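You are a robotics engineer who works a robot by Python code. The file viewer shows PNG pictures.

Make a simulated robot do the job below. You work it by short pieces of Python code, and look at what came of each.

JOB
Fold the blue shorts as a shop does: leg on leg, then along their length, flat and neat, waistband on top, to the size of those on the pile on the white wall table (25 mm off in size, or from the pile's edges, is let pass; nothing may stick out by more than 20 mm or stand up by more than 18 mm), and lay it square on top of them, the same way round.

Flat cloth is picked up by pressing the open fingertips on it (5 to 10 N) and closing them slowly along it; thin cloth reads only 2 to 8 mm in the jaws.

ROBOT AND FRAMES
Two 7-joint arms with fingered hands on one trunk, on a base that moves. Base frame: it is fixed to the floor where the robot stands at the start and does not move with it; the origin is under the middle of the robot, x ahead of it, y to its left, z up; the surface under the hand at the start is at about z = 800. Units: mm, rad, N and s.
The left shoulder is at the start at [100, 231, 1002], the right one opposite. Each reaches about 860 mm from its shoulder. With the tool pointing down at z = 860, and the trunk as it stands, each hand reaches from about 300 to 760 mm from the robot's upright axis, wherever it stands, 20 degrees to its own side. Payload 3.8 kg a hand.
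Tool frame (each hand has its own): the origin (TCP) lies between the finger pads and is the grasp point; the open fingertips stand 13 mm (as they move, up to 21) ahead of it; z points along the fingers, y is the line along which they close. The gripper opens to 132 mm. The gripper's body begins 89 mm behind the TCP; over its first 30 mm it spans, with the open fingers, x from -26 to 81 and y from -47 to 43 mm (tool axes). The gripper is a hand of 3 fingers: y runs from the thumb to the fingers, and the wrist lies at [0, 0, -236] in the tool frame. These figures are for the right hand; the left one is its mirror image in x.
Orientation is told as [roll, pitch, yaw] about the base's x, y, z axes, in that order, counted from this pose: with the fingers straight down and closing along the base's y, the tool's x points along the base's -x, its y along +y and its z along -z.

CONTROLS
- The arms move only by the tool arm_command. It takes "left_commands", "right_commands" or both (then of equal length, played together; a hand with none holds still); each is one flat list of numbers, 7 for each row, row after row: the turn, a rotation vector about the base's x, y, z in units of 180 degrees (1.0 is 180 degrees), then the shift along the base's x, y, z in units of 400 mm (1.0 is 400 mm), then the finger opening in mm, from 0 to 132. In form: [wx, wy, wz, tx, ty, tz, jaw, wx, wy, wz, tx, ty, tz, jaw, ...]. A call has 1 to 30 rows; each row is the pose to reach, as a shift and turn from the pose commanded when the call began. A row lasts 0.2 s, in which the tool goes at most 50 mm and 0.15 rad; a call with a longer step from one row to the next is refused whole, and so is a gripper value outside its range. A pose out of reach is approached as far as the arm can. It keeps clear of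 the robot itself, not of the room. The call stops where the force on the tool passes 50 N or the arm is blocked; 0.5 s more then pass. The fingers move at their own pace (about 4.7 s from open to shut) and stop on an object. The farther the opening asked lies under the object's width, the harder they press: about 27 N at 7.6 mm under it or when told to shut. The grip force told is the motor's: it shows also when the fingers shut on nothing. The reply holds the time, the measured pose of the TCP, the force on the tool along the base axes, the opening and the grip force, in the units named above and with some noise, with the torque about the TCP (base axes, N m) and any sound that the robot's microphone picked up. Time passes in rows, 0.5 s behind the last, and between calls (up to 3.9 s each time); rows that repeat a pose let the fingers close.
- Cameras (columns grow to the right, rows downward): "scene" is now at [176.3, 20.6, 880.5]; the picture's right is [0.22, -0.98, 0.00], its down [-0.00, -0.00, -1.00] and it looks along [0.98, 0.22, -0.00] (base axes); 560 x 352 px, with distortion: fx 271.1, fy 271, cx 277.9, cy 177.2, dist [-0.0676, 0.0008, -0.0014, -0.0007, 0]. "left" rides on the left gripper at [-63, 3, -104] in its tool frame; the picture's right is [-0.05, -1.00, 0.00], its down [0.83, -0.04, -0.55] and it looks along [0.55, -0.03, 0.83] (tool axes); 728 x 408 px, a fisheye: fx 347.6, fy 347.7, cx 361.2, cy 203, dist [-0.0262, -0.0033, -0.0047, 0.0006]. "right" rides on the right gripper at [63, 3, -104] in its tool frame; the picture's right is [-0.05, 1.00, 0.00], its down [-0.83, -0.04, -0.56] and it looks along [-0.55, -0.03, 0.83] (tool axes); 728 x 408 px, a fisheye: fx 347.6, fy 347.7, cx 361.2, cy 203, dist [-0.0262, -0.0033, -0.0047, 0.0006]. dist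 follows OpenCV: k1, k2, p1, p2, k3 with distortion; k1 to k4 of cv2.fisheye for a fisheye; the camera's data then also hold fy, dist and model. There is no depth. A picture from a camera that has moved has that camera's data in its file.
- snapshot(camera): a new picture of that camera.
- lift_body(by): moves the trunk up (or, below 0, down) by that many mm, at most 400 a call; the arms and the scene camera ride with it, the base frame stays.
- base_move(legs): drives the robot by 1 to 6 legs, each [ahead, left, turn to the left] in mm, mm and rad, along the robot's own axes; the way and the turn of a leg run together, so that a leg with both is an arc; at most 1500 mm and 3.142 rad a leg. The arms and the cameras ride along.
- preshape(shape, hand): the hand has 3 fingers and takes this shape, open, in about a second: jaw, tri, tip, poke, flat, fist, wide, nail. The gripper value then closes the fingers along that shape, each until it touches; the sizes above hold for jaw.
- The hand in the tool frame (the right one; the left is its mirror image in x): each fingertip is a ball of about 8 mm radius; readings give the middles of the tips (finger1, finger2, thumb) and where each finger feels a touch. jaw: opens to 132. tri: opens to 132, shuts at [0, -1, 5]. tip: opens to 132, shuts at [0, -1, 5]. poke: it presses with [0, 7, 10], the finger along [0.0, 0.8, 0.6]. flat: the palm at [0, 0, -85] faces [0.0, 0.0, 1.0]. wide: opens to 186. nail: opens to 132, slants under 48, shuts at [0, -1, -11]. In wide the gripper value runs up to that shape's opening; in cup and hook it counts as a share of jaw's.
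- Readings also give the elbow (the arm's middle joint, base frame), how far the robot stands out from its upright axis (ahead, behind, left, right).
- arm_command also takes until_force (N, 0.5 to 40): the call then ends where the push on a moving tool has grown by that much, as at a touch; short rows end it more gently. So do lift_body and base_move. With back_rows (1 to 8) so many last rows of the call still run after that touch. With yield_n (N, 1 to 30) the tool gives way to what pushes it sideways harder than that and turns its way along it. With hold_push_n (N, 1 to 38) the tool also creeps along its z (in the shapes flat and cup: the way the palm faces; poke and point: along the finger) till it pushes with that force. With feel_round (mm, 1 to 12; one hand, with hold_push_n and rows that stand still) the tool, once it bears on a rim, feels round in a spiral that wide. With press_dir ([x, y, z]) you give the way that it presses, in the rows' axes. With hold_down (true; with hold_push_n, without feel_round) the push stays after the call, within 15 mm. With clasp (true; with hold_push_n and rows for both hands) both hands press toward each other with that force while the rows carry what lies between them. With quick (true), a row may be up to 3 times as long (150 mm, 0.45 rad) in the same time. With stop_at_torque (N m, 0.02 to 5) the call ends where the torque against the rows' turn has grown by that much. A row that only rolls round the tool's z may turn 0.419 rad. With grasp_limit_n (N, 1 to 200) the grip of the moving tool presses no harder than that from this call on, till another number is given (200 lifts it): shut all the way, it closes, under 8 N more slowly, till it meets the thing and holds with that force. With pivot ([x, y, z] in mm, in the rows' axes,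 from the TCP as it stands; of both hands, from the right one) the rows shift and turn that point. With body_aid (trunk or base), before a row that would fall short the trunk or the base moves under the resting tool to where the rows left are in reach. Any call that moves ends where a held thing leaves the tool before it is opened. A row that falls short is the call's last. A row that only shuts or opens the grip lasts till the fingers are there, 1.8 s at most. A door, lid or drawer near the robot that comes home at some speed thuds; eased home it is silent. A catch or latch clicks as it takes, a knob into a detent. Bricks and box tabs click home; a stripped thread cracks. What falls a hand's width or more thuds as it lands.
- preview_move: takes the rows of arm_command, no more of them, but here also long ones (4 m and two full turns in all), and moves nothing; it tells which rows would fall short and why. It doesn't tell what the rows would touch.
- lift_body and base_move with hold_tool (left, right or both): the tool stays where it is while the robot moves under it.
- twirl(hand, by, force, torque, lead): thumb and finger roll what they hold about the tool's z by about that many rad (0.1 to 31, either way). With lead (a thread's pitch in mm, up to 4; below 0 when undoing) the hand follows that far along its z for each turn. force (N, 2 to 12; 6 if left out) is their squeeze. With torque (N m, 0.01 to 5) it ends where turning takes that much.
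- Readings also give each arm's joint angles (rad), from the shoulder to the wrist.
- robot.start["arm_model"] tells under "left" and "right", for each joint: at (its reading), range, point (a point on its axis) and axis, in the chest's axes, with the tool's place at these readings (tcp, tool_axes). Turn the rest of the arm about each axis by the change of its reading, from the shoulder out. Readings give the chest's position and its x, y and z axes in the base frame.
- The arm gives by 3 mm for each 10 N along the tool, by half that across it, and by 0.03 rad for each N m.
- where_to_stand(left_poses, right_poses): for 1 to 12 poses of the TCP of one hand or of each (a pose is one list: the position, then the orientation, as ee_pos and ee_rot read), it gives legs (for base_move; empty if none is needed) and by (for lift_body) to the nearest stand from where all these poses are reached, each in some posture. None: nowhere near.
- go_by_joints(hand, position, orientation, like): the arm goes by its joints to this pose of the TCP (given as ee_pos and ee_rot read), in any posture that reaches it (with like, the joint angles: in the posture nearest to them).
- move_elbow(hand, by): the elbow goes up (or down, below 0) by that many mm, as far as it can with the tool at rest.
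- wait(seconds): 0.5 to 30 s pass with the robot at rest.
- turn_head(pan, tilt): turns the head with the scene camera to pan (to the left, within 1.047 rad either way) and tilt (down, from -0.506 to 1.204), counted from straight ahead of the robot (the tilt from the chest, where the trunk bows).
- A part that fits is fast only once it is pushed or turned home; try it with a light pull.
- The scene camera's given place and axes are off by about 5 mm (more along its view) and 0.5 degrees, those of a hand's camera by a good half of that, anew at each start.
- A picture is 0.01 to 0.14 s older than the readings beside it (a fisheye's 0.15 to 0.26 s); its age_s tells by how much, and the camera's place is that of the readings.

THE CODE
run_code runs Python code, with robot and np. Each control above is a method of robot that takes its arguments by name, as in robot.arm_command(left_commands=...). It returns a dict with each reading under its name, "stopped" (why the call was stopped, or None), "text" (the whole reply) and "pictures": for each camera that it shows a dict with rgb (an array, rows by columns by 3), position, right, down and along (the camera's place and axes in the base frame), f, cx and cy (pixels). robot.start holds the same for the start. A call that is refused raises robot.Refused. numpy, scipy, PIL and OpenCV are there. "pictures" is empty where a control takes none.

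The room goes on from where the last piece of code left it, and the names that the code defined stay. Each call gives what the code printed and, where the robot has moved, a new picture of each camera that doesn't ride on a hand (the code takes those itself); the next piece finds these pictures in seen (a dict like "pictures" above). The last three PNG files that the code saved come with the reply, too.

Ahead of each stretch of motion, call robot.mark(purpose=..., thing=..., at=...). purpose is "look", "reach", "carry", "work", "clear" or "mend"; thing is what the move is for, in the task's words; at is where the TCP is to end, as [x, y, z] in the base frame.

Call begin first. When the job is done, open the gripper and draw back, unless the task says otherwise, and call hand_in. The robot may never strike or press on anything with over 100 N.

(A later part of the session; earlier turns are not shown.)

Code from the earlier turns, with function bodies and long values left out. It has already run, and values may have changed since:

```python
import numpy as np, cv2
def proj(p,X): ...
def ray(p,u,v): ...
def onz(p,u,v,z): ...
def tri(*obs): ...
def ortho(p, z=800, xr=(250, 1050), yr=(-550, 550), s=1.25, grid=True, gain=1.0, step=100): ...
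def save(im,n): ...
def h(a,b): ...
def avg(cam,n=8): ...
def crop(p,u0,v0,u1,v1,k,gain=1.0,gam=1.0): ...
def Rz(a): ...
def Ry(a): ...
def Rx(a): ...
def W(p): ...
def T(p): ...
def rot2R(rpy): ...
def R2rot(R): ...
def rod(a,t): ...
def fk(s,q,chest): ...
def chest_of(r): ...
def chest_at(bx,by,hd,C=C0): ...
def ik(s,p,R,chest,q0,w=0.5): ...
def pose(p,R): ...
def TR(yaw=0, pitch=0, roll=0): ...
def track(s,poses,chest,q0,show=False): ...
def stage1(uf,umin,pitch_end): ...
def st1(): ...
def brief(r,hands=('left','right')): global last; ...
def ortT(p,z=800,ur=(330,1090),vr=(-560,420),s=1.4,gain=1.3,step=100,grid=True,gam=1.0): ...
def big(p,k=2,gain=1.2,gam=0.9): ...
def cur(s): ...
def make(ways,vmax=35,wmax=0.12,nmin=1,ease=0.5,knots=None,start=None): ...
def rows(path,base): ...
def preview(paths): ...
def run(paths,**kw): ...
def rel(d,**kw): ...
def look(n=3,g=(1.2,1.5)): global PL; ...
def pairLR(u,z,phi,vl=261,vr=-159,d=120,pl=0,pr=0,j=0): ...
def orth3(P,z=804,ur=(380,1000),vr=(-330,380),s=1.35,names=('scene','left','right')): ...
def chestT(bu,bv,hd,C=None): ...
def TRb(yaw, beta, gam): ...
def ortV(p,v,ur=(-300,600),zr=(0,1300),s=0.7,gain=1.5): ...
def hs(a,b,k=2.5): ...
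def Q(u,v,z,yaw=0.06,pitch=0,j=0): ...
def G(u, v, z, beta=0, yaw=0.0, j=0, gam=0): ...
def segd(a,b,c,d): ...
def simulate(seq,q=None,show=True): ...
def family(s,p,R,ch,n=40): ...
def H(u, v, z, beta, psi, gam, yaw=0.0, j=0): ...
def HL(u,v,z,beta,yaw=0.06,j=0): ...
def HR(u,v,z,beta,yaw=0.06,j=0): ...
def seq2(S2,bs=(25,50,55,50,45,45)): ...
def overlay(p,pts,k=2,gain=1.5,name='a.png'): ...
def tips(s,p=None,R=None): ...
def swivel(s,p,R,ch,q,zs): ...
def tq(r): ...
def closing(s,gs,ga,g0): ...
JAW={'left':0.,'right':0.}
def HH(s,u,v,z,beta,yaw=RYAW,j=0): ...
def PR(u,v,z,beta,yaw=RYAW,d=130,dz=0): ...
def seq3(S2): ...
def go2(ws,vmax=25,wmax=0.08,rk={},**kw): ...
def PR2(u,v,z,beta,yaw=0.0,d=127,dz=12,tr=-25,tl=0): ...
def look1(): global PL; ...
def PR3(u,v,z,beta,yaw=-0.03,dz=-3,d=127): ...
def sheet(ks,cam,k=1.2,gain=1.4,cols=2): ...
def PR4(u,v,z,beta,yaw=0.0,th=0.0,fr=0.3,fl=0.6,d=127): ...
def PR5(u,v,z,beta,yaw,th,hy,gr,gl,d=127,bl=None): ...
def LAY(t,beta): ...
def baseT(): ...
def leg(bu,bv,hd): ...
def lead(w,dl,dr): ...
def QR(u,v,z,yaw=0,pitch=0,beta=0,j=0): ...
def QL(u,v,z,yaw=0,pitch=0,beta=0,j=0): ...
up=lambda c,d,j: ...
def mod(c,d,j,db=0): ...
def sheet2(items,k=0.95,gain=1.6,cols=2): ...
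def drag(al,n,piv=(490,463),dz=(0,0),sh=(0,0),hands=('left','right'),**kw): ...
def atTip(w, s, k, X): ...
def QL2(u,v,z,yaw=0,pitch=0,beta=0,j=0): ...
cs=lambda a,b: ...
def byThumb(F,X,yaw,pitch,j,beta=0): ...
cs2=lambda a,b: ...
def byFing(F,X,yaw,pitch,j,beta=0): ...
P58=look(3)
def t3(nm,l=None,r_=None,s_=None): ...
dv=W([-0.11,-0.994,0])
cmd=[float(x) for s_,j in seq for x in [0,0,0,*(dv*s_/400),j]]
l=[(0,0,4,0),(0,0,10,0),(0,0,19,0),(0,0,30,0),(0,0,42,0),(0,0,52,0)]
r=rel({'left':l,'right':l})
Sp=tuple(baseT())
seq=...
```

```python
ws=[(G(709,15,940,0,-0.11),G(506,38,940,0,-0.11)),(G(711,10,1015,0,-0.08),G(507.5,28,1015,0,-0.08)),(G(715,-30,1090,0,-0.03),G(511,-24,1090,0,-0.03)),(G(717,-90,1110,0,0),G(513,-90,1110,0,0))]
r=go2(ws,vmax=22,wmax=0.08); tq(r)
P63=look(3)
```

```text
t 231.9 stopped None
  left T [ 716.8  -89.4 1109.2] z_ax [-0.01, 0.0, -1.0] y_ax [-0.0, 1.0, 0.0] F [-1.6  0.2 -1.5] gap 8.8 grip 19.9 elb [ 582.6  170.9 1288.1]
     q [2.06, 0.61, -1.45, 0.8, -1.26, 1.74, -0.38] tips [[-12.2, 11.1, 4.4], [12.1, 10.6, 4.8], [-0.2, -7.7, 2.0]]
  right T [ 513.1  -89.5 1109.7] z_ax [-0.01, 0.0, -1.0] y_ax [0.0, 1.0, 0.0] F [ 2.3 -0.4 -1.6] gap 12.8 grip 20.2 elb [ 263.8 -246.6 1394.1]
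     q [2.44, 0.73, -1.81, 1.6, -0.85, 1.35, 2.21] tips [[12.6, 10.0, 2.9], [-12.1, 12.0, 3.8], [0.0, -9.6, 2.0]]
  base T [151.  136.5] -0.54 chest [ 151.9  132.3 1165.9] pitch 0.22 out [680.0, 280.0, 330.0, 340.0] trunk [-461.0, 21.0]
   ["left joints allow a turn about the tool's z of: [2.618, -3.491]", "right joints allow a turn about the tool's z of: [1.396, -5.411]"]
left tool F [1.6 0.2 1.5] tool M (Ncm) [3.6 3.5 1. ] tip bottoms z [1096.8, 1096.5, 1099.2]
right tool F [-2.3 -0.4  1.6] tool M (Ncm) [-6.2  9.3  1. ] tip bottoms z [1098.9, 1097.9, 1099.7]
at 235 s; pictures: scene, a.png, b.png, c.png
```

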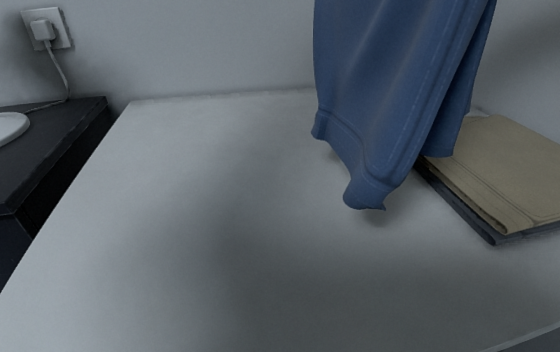

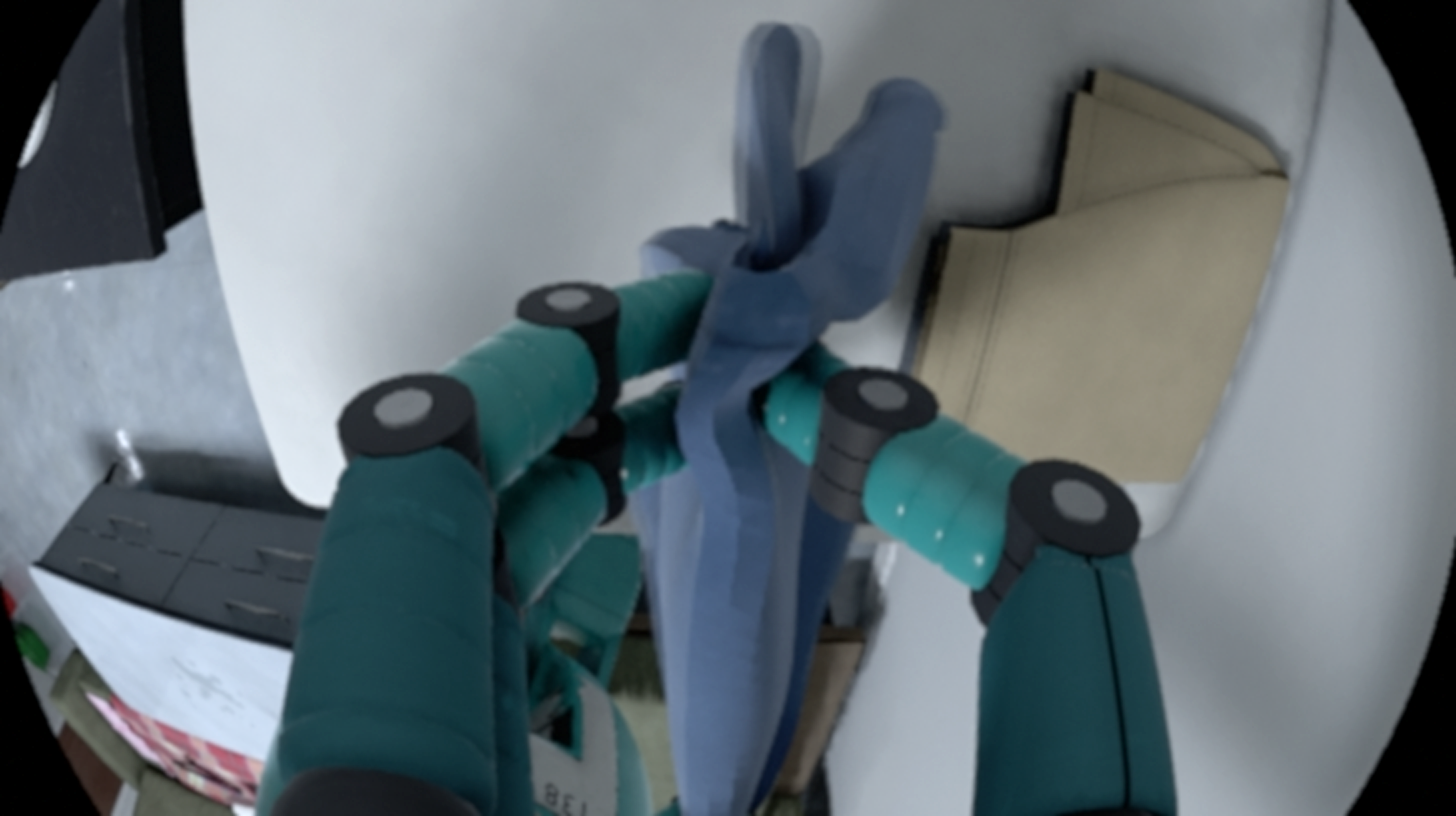

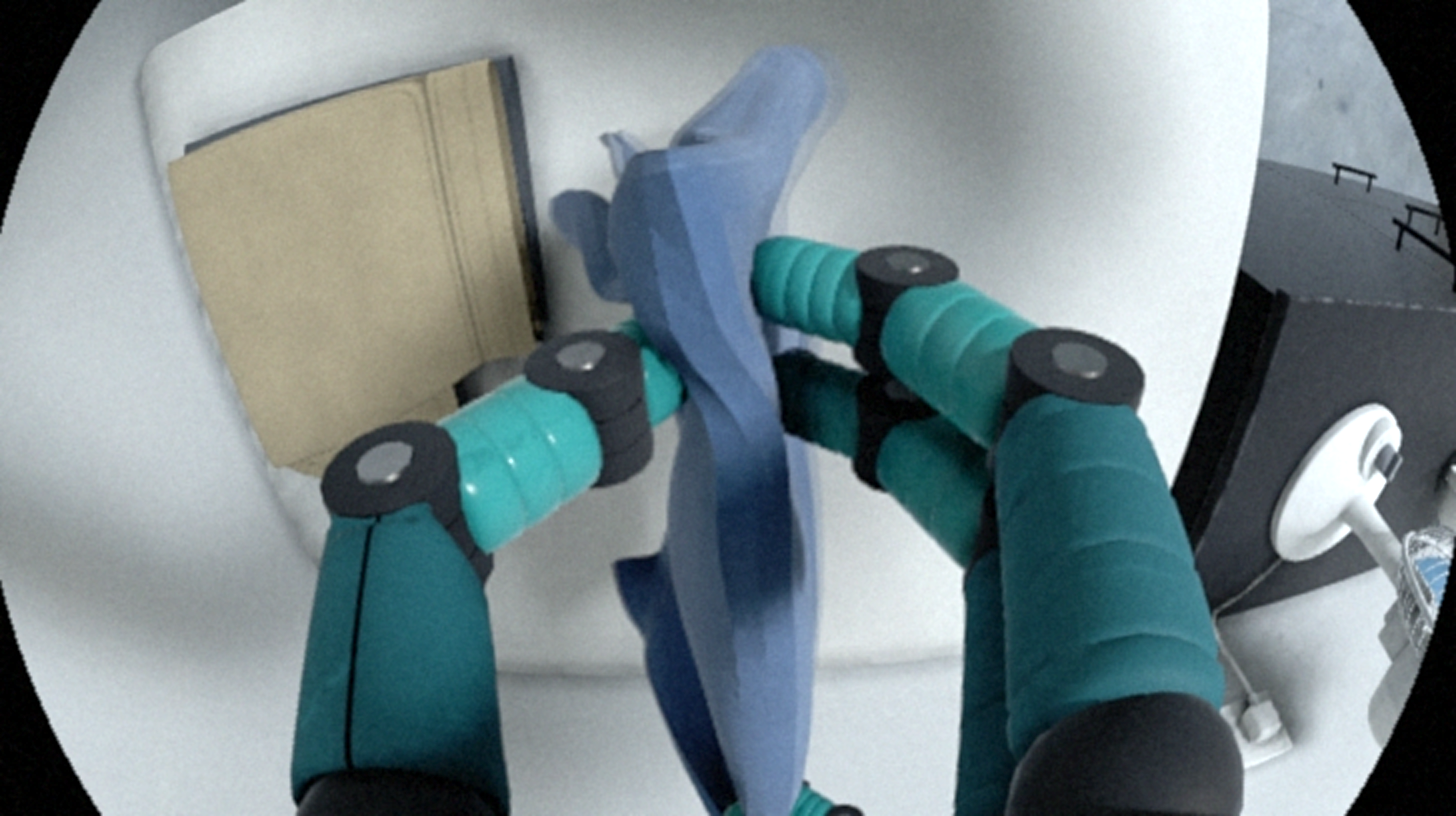

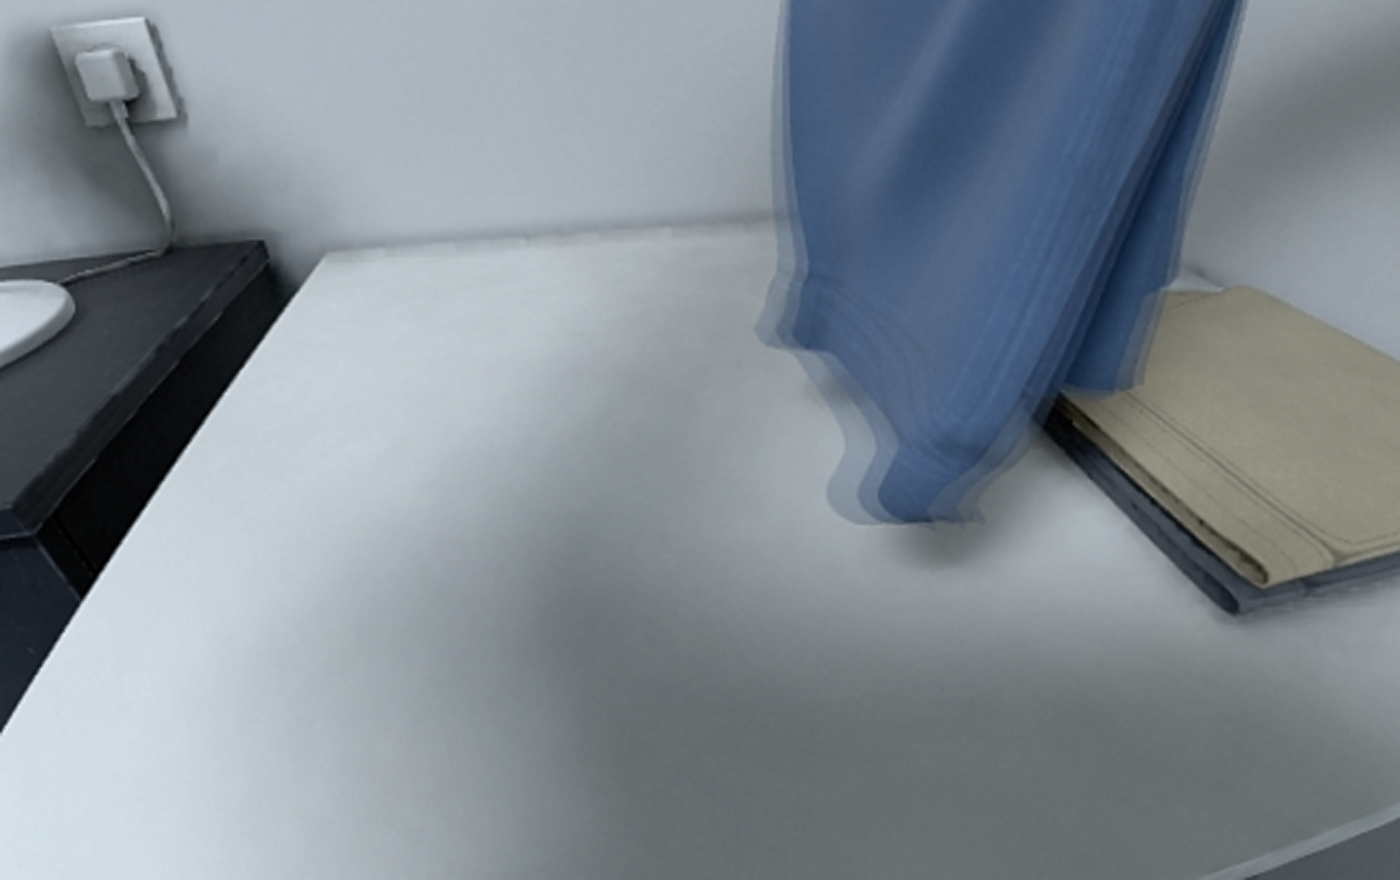

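```python
pl,pr,ps=P63['left'],P63['right'],P63['scene']
t3('fold far',l=(1288,178),r_=(274,465))
t3('fold far+scene',l=(1288,178),r_=(274,465),s_=(1243,286))
t3('fold near',l=(1186,483),r_=(168,162))
t3('waist near',r_=(490,60),s_=(1268,582))
t3('dark waist near',r_=(512,57),s_=(1235,612))
ps0=P58['scene']
for nm,l,s_ in [('waist far',(952,228),(1030,367)),('up hem far',(1077,92),(1033,296)),]:
    X,res=tri((pl,*h(*l)),(ps0,*hs(*s_))); print(nm,T(X).round(1),res)
for nm,l in [('waist far',(952,228)),('up hem',(1077,92)),('low hem',(1094,70)),('hem@waist',(1058,214)),('fold far',(1288,178)),('fold near',(1186,483))]:
    print(nm,[T(onz(pl,*h(*l),z)).round().tolist() for z in (820,828)])
for nm,l in [('waist near',(490,60)),('fold near',(168,162)),('fold far',(274,465)),('dk waist',(512,57)),('dk fold',(185,145))]:
    print(nm,[T(onz(pr,*h(*l),z)).round().tolist() for z in (812,828)])
save(np.hstack([ortT(pl,826,(420,820),(-550,-170),1.9,1.3,50),ortT(pr,826,(420,820),(-550,-170),1.9,1.3,50)]),'a.png')
```

```text
fold far [ 744.8 -490.1  830.5] [[-2.8, -1.2], [-2.3, 1.4]]
fold far+scene [ 746.7 -489.6  827.9] [[-3.8, -3.1], [-1.0, 1.4], [2.9, -0.9]]
fold near [ 474.4 -490.9  836.3] [[-4.6, -2.3], [-5.5, 3.0]]
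waist near [ 469.3 -218.4  821.6] [[1.2, 1.3], [2.2, 0.8]]
dark waist near [ 470.2 -210.7  803.8] [[0.9, 1.0], [1.6, 0.6]]
waist far [ 659.6 -227.   823.1] [array([-3.8, -2.9]), array([ 3.8, -0.9])]
up hem far [ 758.8 -293.5  825.1] [array([-3.2, -2.6]), array([ 2.7, -0.8])]
waist far [[656.0, -234.0, 820.0], [658.0, -231.0, 828.0]]
up hem [[756.0, -301.0, 820.0], [757.0, -297.0, 828.0]]
low hem [[773.0, -311.0, 820.0], [773.0, -306.0, 828.0]]
hem@waist [[675.0, -305.0, 820.0], [677.0, -301.0, 828.0]]
fold far [[744.0, -509.0, 820.0], [744.0, -500.0, 828.0]]
fold near [[456.0, -524.0, 820.0], [462.0, -515.0, 828.0]]
waist near [[468.0, -223.0, 812.0], [467.0, -217.0, 828.0]]
fold near [[475.0, -502.0, 812.0], [474.0, -486.0, 828.0]]
fold far [[756.0, -502.0, 812.0], [744.0, -486.0, 828.0]]
dk waist [[468.0, -209.0, 812.0], [468.0, -204.0, 828.0]]
dk fold [[467.0, -478.0, 812.0], [467.0, -463.0, 828.0]]
at 235 s; pictures: a.png
```

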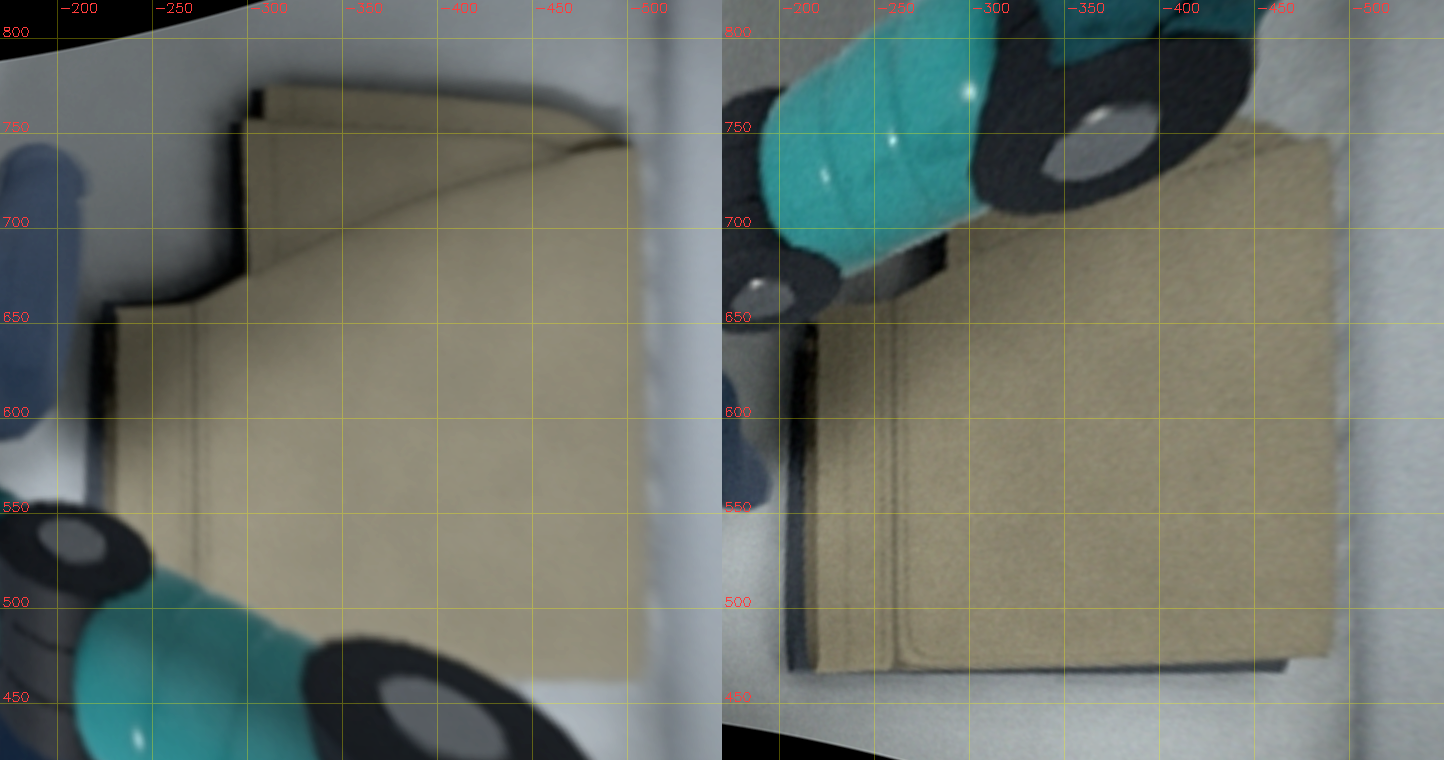

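```python
robot.mark(purpose="carry",thing="folded blue shorts to the pile",at=W([513,-456,858]).tolist())
lg=leg(175,10,-0.92); print(lg)
r=robot.base_move(legs=[lg],hold_tool='both'); brief(r); tq(r)
P64=look1()
```

```text
[102.91802621283556, -78.7438886372475, -0.38]
t 239.3 stopped None
  left T [ 715.5  -88.3 1110.1] z_ax [-0.0, -0.0, -1.0] y_ax [-0.0, 1.0, -0.0] F [-0.9  0.  -1.8] gap 8.8 grip 19.9 elb [ 678.5  202.8 1292.1]
     q [1.95, 1.69, -1.41, 1.86, -1.19, 1.72, -0.03] tips [[-12.2, 11.1, 4.4], [12.1, 10.6, 4.8], [-0.2, -7.7, 2.0]]
  right T [ 511.  -89. 1109.] z_ax [-0.01, 0.0, -1.0] y_ax [0.01, 1.0, 0.0] F [ 1.2 -0.2 -2. ] gap 12.8 grip 20.6 elb [ 261.8 -246.4 1384. ]
     q [2.57, 0.16, -1.57, 1.31, -0.77, 1.38, 2.2] tips [[12.6, 10.0, 2.9], [-12.1, 12.0, 3.8], [0.0, -9.6, 2.0]]
  base T [171.8   4.2] -0.915 chest [ 173.8    6.9 1166.7] pitch 0.216 out [460.0, 280.0, 600.0, 310.0] trunk [-462.0, 20.0]
left tool F [0.9 0.  1.8] tool M (Ncm) [-0.5  4.  -0. ] tip bottoms z [1097.7, 1097.3, 1100.1]
right tool F [-1.2 -0.2  2. ] tool M (Ncm) [-3.4  2.6  2. ] tip bottoms z [1098.3, 1097.1, 1099.0]
at 241 s; pictures: scene, a.png, b.png, c.png
```

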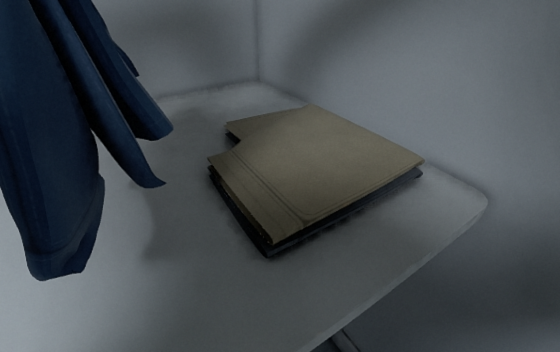

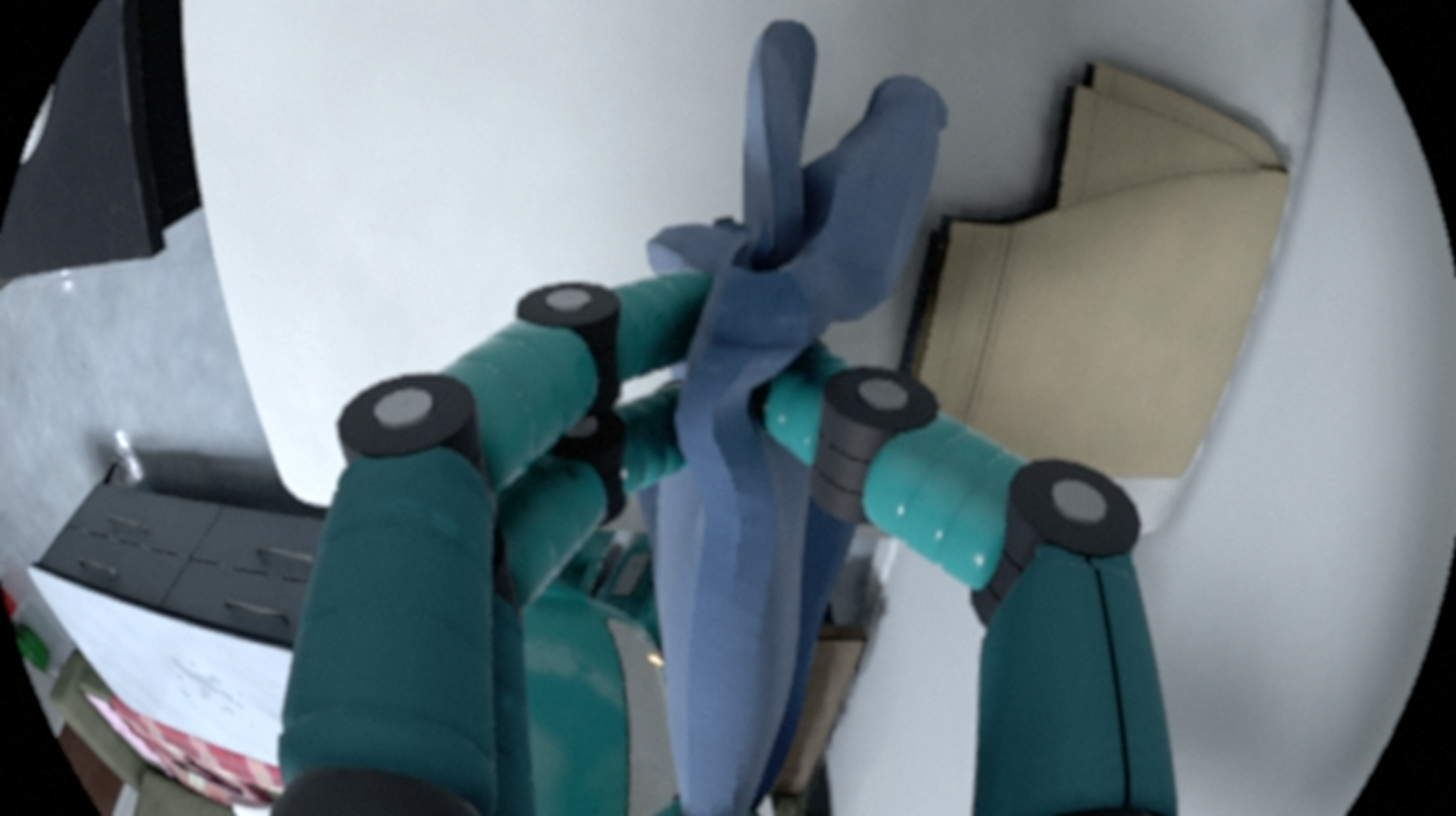

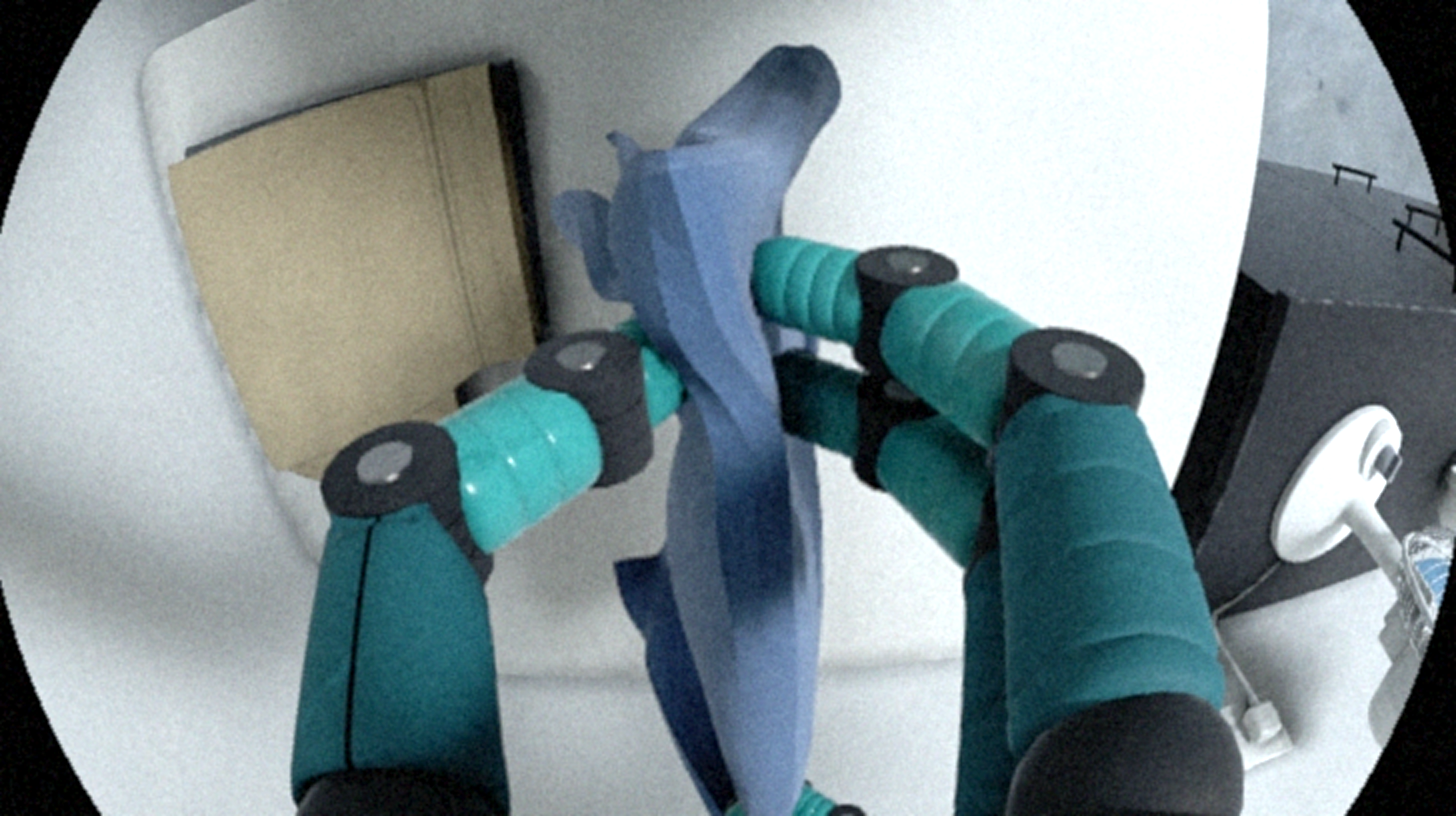

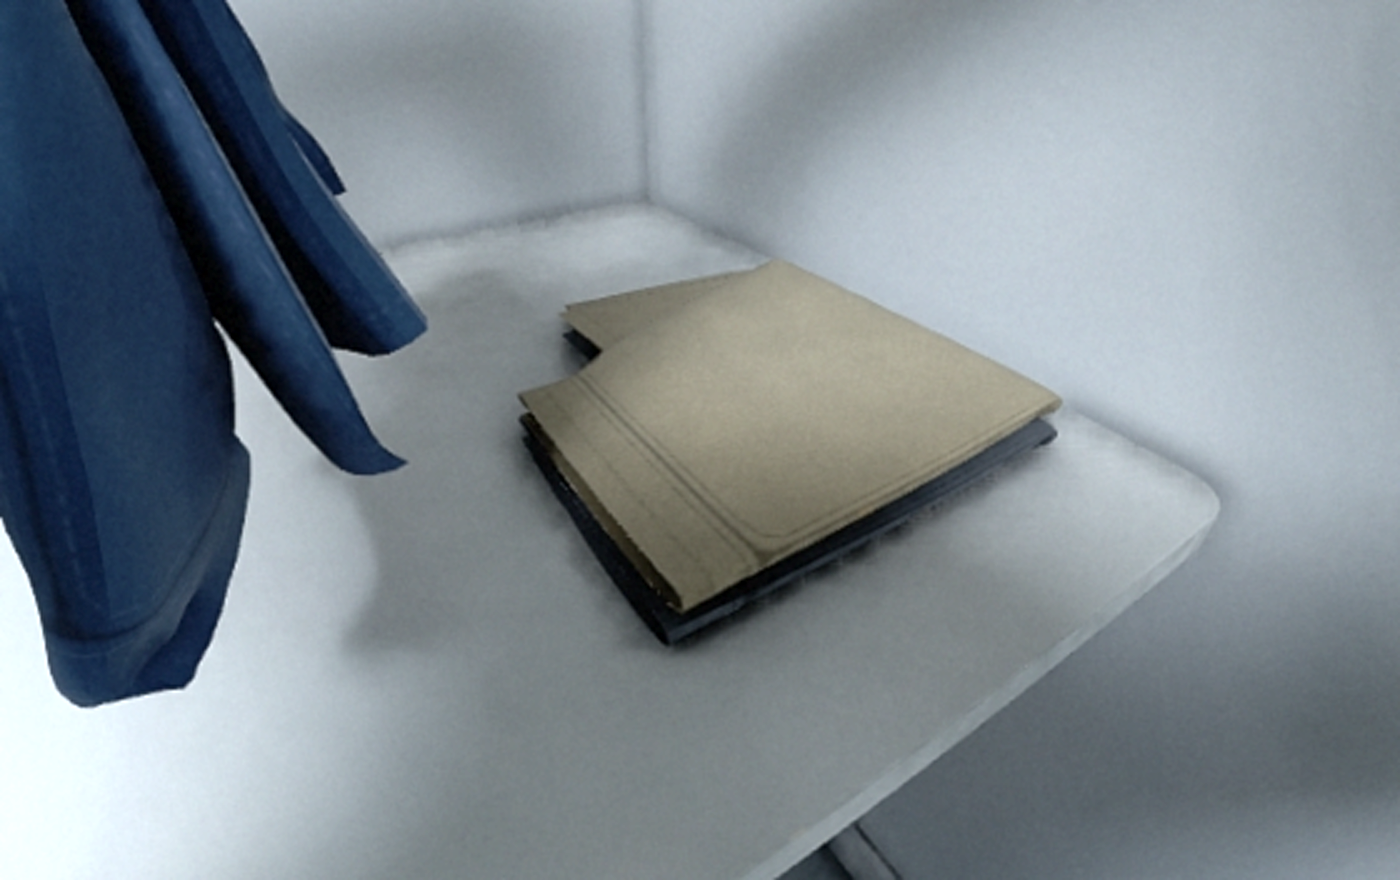

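```python
P64=look1()
pl,pr,ps=P64['left'],P64['right'],P64['scene']
```

```text
at 243 s; pictures: a.png, b.png, c.png
```

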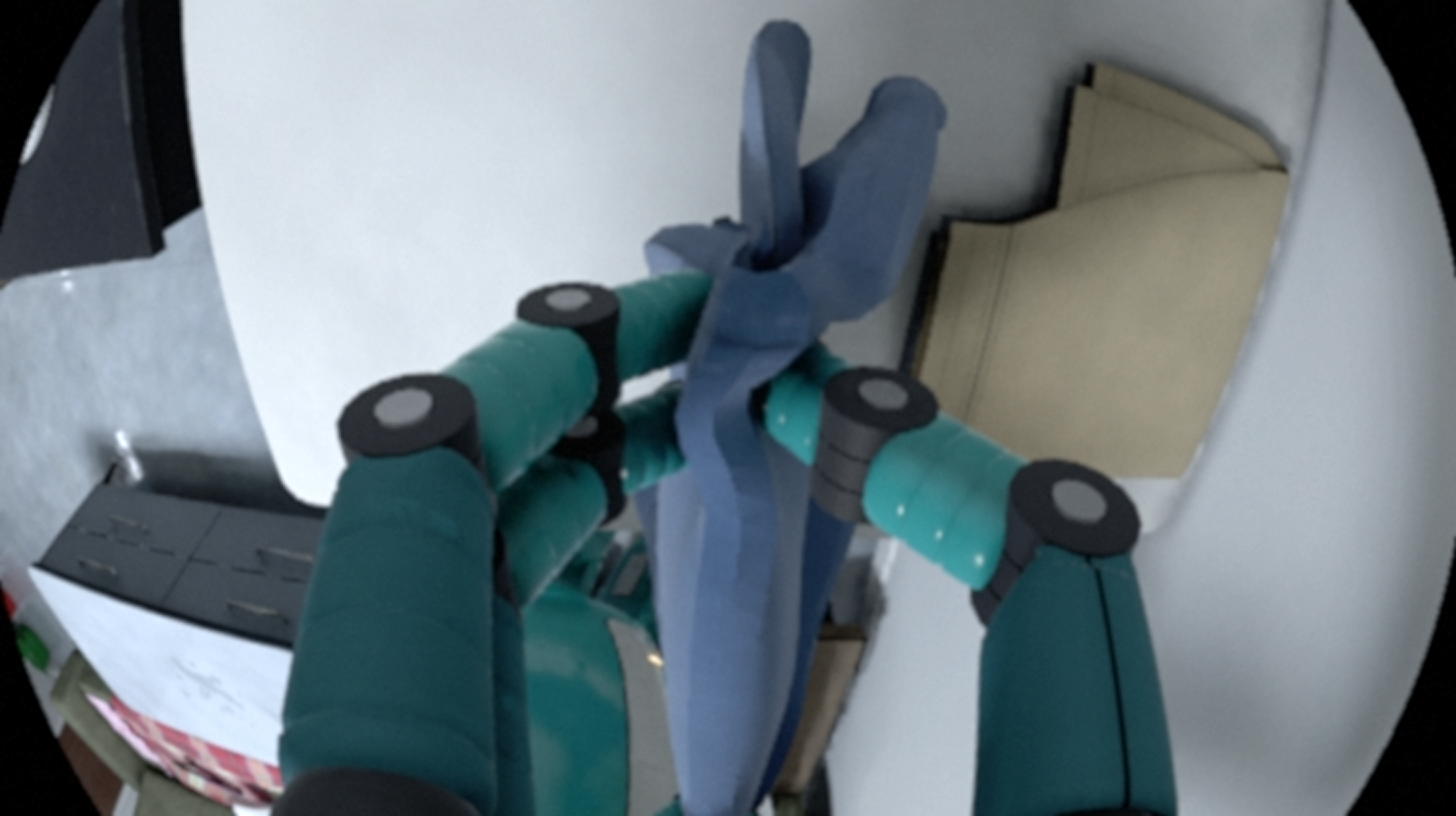

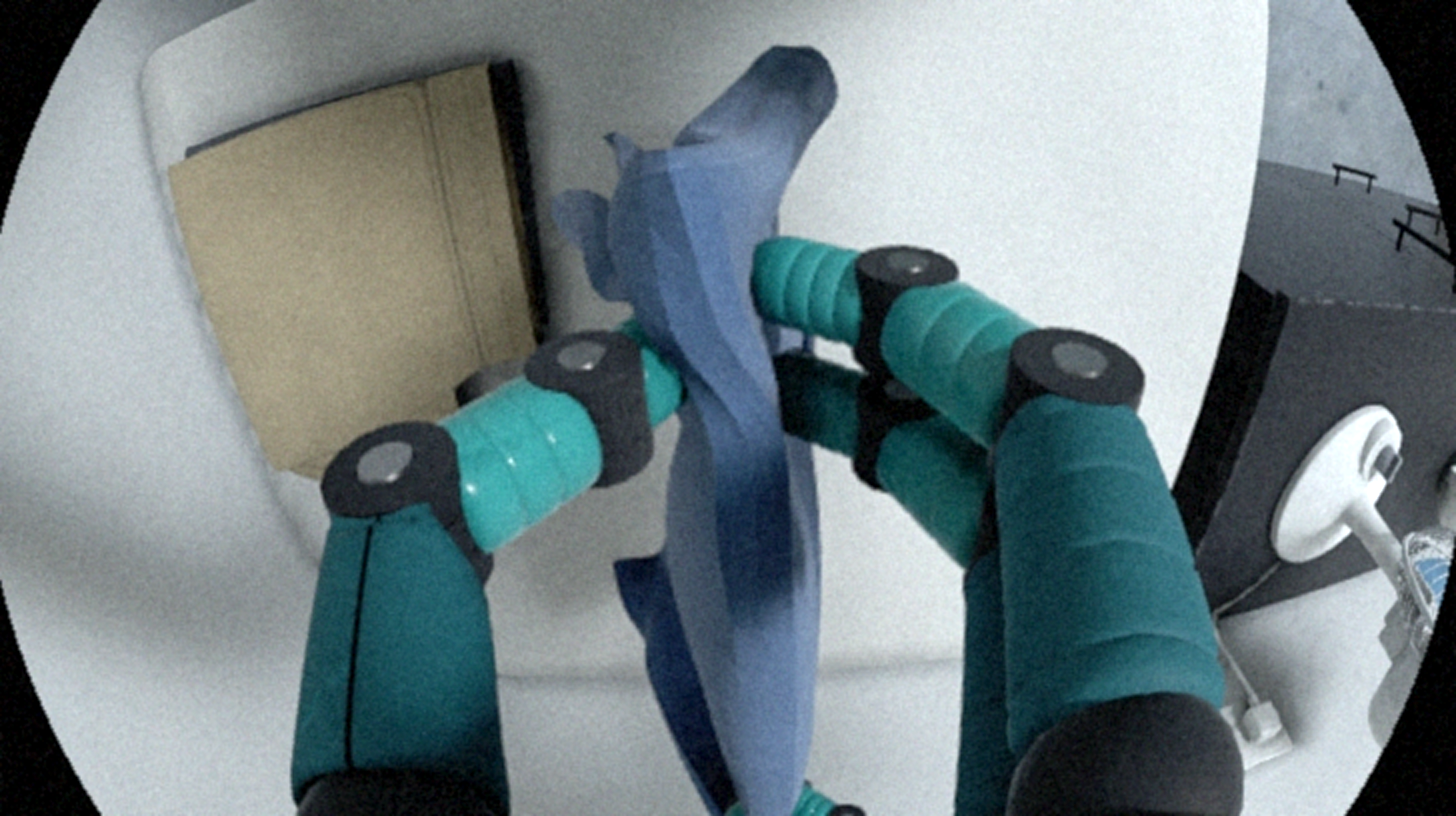

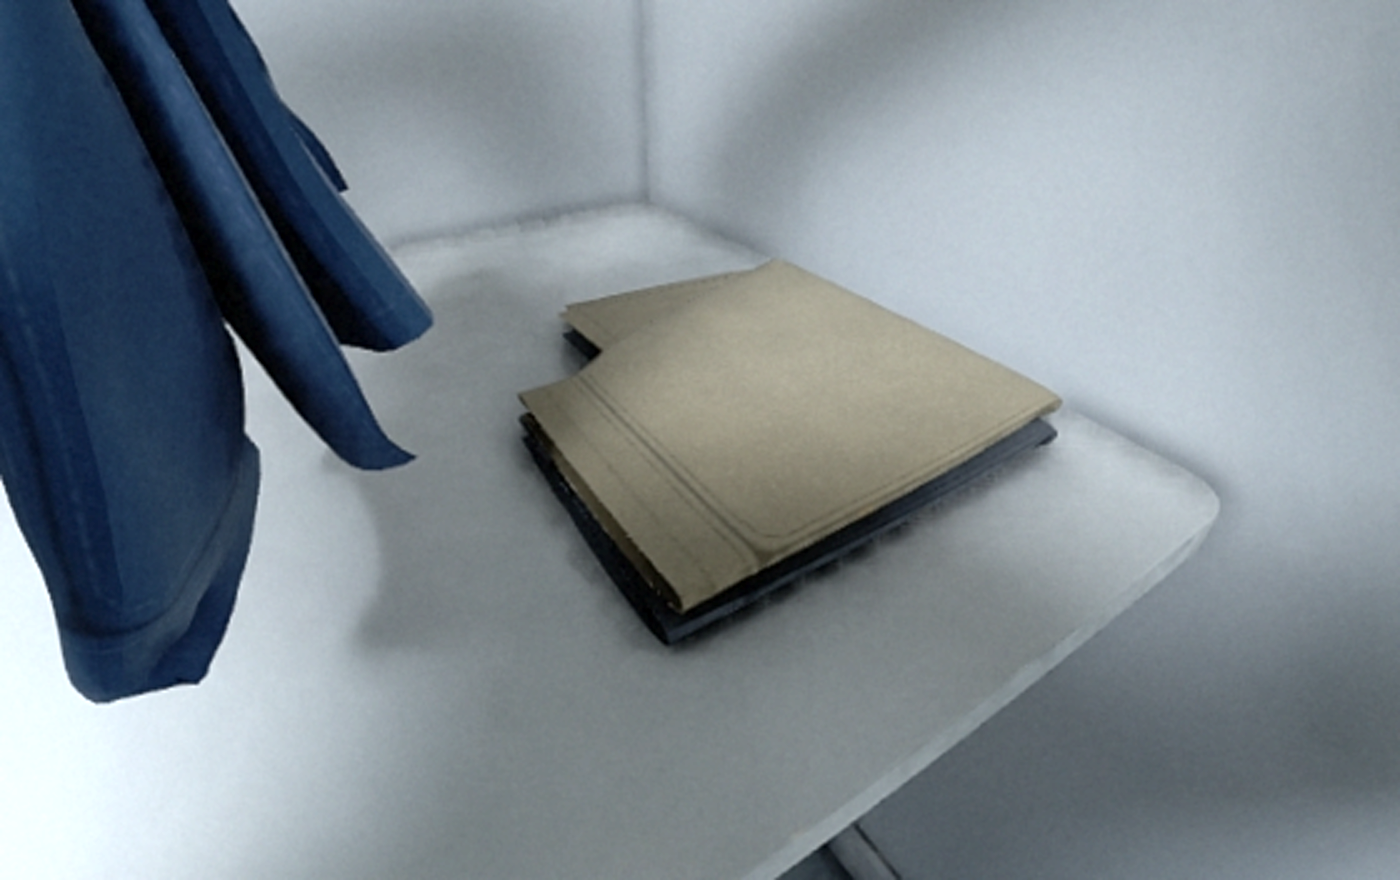

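```python
t3('waist near',r_=(795,48),s_=(95,700))
t3('low inner hem',r_=(604,138),s_=(416,457))
t3('up inner hem',r_=(552,208),s_=(433,318))
t3('up far hem',l=(944,120),r_=(614,563),s_=(347,189))
t3('up far hem',r_=(614,563),s_=(347,189))
print('low far hem',[T(onz(pl,*h(780,22),z)).round().tolist() for z in (900,910,920)])
t3('pile waist near',r_=(490,64),s_=(683,607))
t3('pile fold near',l=(1186,477),r_=(168,165),s_=(1062,401))
t3('pile fold far',l=(1288,172),r_=(274,467),s_=(780,260))
t3('pile waist far',l=(952,222),s_=(518,393))
t3('pile up hem',l=(1077,86),s_=(560,316))
t3('pile low hem',l=(1095,64),s_=(566,304))
# waist far corner from the earlier stand (swinging) for height
print(T(ps['position']))
X,res=tri((P63['scene'],*hs(780,346)),(pr,*h(808,345))); print(T(X),res)
```

```text
waist near [470.3 -53.1 888.5] [[1.1, -0.5], [1.9, -1.2]]
low inner hem [ 505.8 -144.2  903.4] [[-1.4, 0.2], [-1.5, 0.8]]
up inner hem [ 527.2 -163.3  938. ] [[-1.1, 0.1], [-1.1, 0.5]]
up far hem [ 738.6 -172.   934.5] [[-8.2, -2.3], [-4.2, -0.0], [0.9, -1.5]]
up far hem [ 741.9 -169.2  931.7] [[-1.2, 0.2], [-1.0, 0.4]]
low far hem [[770.0, -111.0, 900.0], [770.0, -110.0, 910.0], [770.0, -109.0, 920.0]]
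pile waist near [ 466.4 -218.6  826.1] [[-0.6, 0.0], [-0.7, 0.4]]
pile fold near [ 475.2 -492.2  829.4] [[-5.5, -3.4], [-2.9, 3.1], [4.3, -2.8]]
pile fold far [ 746.9 -493.6  825.2] [[-3.7, -1.7], [-1.5, 1.7], [1.2, -0.8]]
pile waist far [ 659.8 -227.9  824.3] [[-2.9, -0.8], [2.1, -1.4]]
pile up hem [ 759.  -297.3  818.6] [[-3.4, -1.3], [1.9, -1.5]]
pile low hem [ 776.  -308.7  818.6] [[-2.7, -1.1], [1.5, -1.2]]
[ 315.  -128.1 1029.9]
[642.4 -46.6 861.4] [array([0.8, 0.4]), array([0.9, 0.5])]
at 243 s; pictures: none, as the robot has not moved
```

```python
S1=tuple(baseT())
uL,uR=717,513
pts=[(-98,1052,-16),(-140,1012,-18),(-200,995,-16),(-260,980,-10),(-320,955,-2),(-380,918,8),(-425,884,16),(-456,860,20),(-485,858,28)]
print(simulate([(S1,G(uL,v,z,b,0),G(uR,v,z,b,0)) for v,z,b in pts]))
```

```text
[171.84, 4.2, -0.92] [ 513.  -98. 1052.] err 0 0 L [1.9, 1.5, -1.5, 1.8, -1.3, 1.8, 0.0] R [2.3, 0.3, -1.6, 1.4, -0.8, 1.2, 2.1] elbR [ 263. -318. 1336.] elbL [ 696.  135. 1280.] dd 204
[171.84, 4.2, -0.92] [ 513. -140. 1012.] err 0 0 L [1.8, 1.3, -1.5, 1.6, -1.3, 1.8, 0.0] R [2.2, 0.3, -1.6, 1.5, -0.8, 1.1, 2.0] elbR [ 257. -350. 1308.] elbL [ 700.   84. 1264.] dd 204
[171.84, 4.2, -0.92] [ 513. -200.  995.] err 0 0 L [1.8, 1.1, -1.5, 1.5, -1.3, 1.7, 0.0] R [2.2, 0.4, -1.7, 1.4, -0.8, 1.2, 1.9] elbR [ 244. -372. 1297.] elbL [ 693.   32. 1251.] dd 203
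[171.84, 4.2, -0.92] [ 513. -260.  980.] err 0 0 L [1.8, 1.0, -1.5, 1.3, -1.3, 1.6, -0.0] R [2.2, 0.4, -1.7, 1.4, -0.9, 1.2, 1.9] elbR [ 237. -381. 1295.] elbL [ 684.   -5. 1238.] dd 203
[171.84, 4.2, -0.92] [ 513. -320.  955.] err 0 0 L [1.8, 0.9, -1.5, 1.2, -1.4, 1.5, -0.0] R [2.2, 0.4, -1.8, 1.3, -1.0, 1.2, 1.8] elbR [ 236. -384. 1290.] elbL [ 674.  -34. 1219.] dd 202
[171.84, 4.2, -0.92] [ 513. -380.  918.] err 0 0 L [1.7, 0.8, -1.5, 1.0, -1.4, 1.3, -0.1] R [2.1, 0.4, -1.9, 1.3, -1.2, 1.1, 1.9] elbR [ 243. -382. 1277.] elbL [ 664.  -55. 1190.] dd 201
[171.84, 4.2, -0.92] [ 513. -425.  884.] err 0 0 L [1.6, 0.7, -1.4, 0.9, -1.4, 1.1, -0.1] R [2.1, 0.3, -2.0, 1.2, -1.3, 1.1, 1.9] elbR [ 253. -378. 1258.] elbL [ 653.  -72. 1162.] dd 199
[171.84, 4.2, -0.92] [ 513. -456.  860.] err 0 0 L [1.6, 0.6, -1.4, 0.8, -1.4, 1.0, -0.2] R [2.0, 0.3, -2.1, 1.2, -1.3, 1.0, 1.9] elbR [ 259. -378. 1239.] elbL [ 634.  -94. 1139.] dd 196
[171.84, 4.2, -0.92] [ 513. -485.  858.] err 0 0 L [1.6, 0.6, -1.4, 0.7, -1.4, 0.9, -0.2] R [2.1, 0.2, -2.2, 1.2, -1.4, 1.0, 2.0] elbR [ 267. -369. 1236.] elbL [ 631.  -94. 1127.] dd 196
{'e': np.float64(0.00021087319165192243), 'ev': np.float64(-384.31089897883277), 'q6': np.float64(1.3170354513652514), 'dd': np.float64(195.58336096222124)}
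at 243 s; pictures: none, as the robot has not moved
```

```python
uL,uR=716.5,512
def GG(v,z,b,j=0,dl=0,dvl=0): return (G(uL+dl,v+dvl,z,b,0,j),G(uR,v,z,b,0,j))
r=go2([GG(-98,1052,-16),GG(-135,1016,-18),GG(-170,1004,-18)],vmax=14,wmax=0.05); tq(r)
P65=look1()
```

```text
t 246.4 stopped None
  left T [ 716.4 -170.5 1003.8] z_ax [0.0, 0.31, -0.95] y_ax [-0.0, 0.95, 0.31] F [-1.3 -0.1 -1.2] gap 7.6 grip 20.0 elb [ 696.4   52.4 1257.1]
     q [1.83, 1.21, -1.55, 1.54, -1.31, 1.77, 0.04] tips [[-12.1, 9.6, 4.8], [12.1, 10.6, 4.8], [-0.2, -7.7, 2.0]]
  right T [ 512.2 -170.7 1003.9] z_ax [-0.0, 0.3, -0.95] y_ax [-0.0, 0.95, 0.3] F [ 1.7 -0.2 -1.3] gap 12.4 grip 20.0 elb [ 247.5 -362.6 1299.9]
     q [2.19, 0.35, -1.64, 1.44, -0.83, 1.15, 1.99] tips [[12.2, 10.2, 4.1], [-12.1, 12.0, 3.8], [0.0, -9.6, 2.0]]
  base T [171.8   4.1] -0.915 chest [ 174.     6.  1165.8] pitch 0.22 out [590.0, 280.0, 520.0, 310.0] trunk [-462.0, 20.0]
   ["left joints allow a turn about the tool's z of: [2.967, -2.967]", "right joints allow a turn about the tool's z of: [1.92, -5.236]"]
left tool F [ 1.3 -0.5  1.1] tool M (Ncm) [-1.7  6.5 -4.2] tip bottoms z [994.3, 994.5, 991.5]
right tool F [-1.7 -0.6  1.2] tool M (Ncm) [-3.7  5.6  0.7] tip bottoms z [995.1, 995.9, 991.1]
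at 248 s; pictures: scene, a.png, b.png, c.png
```

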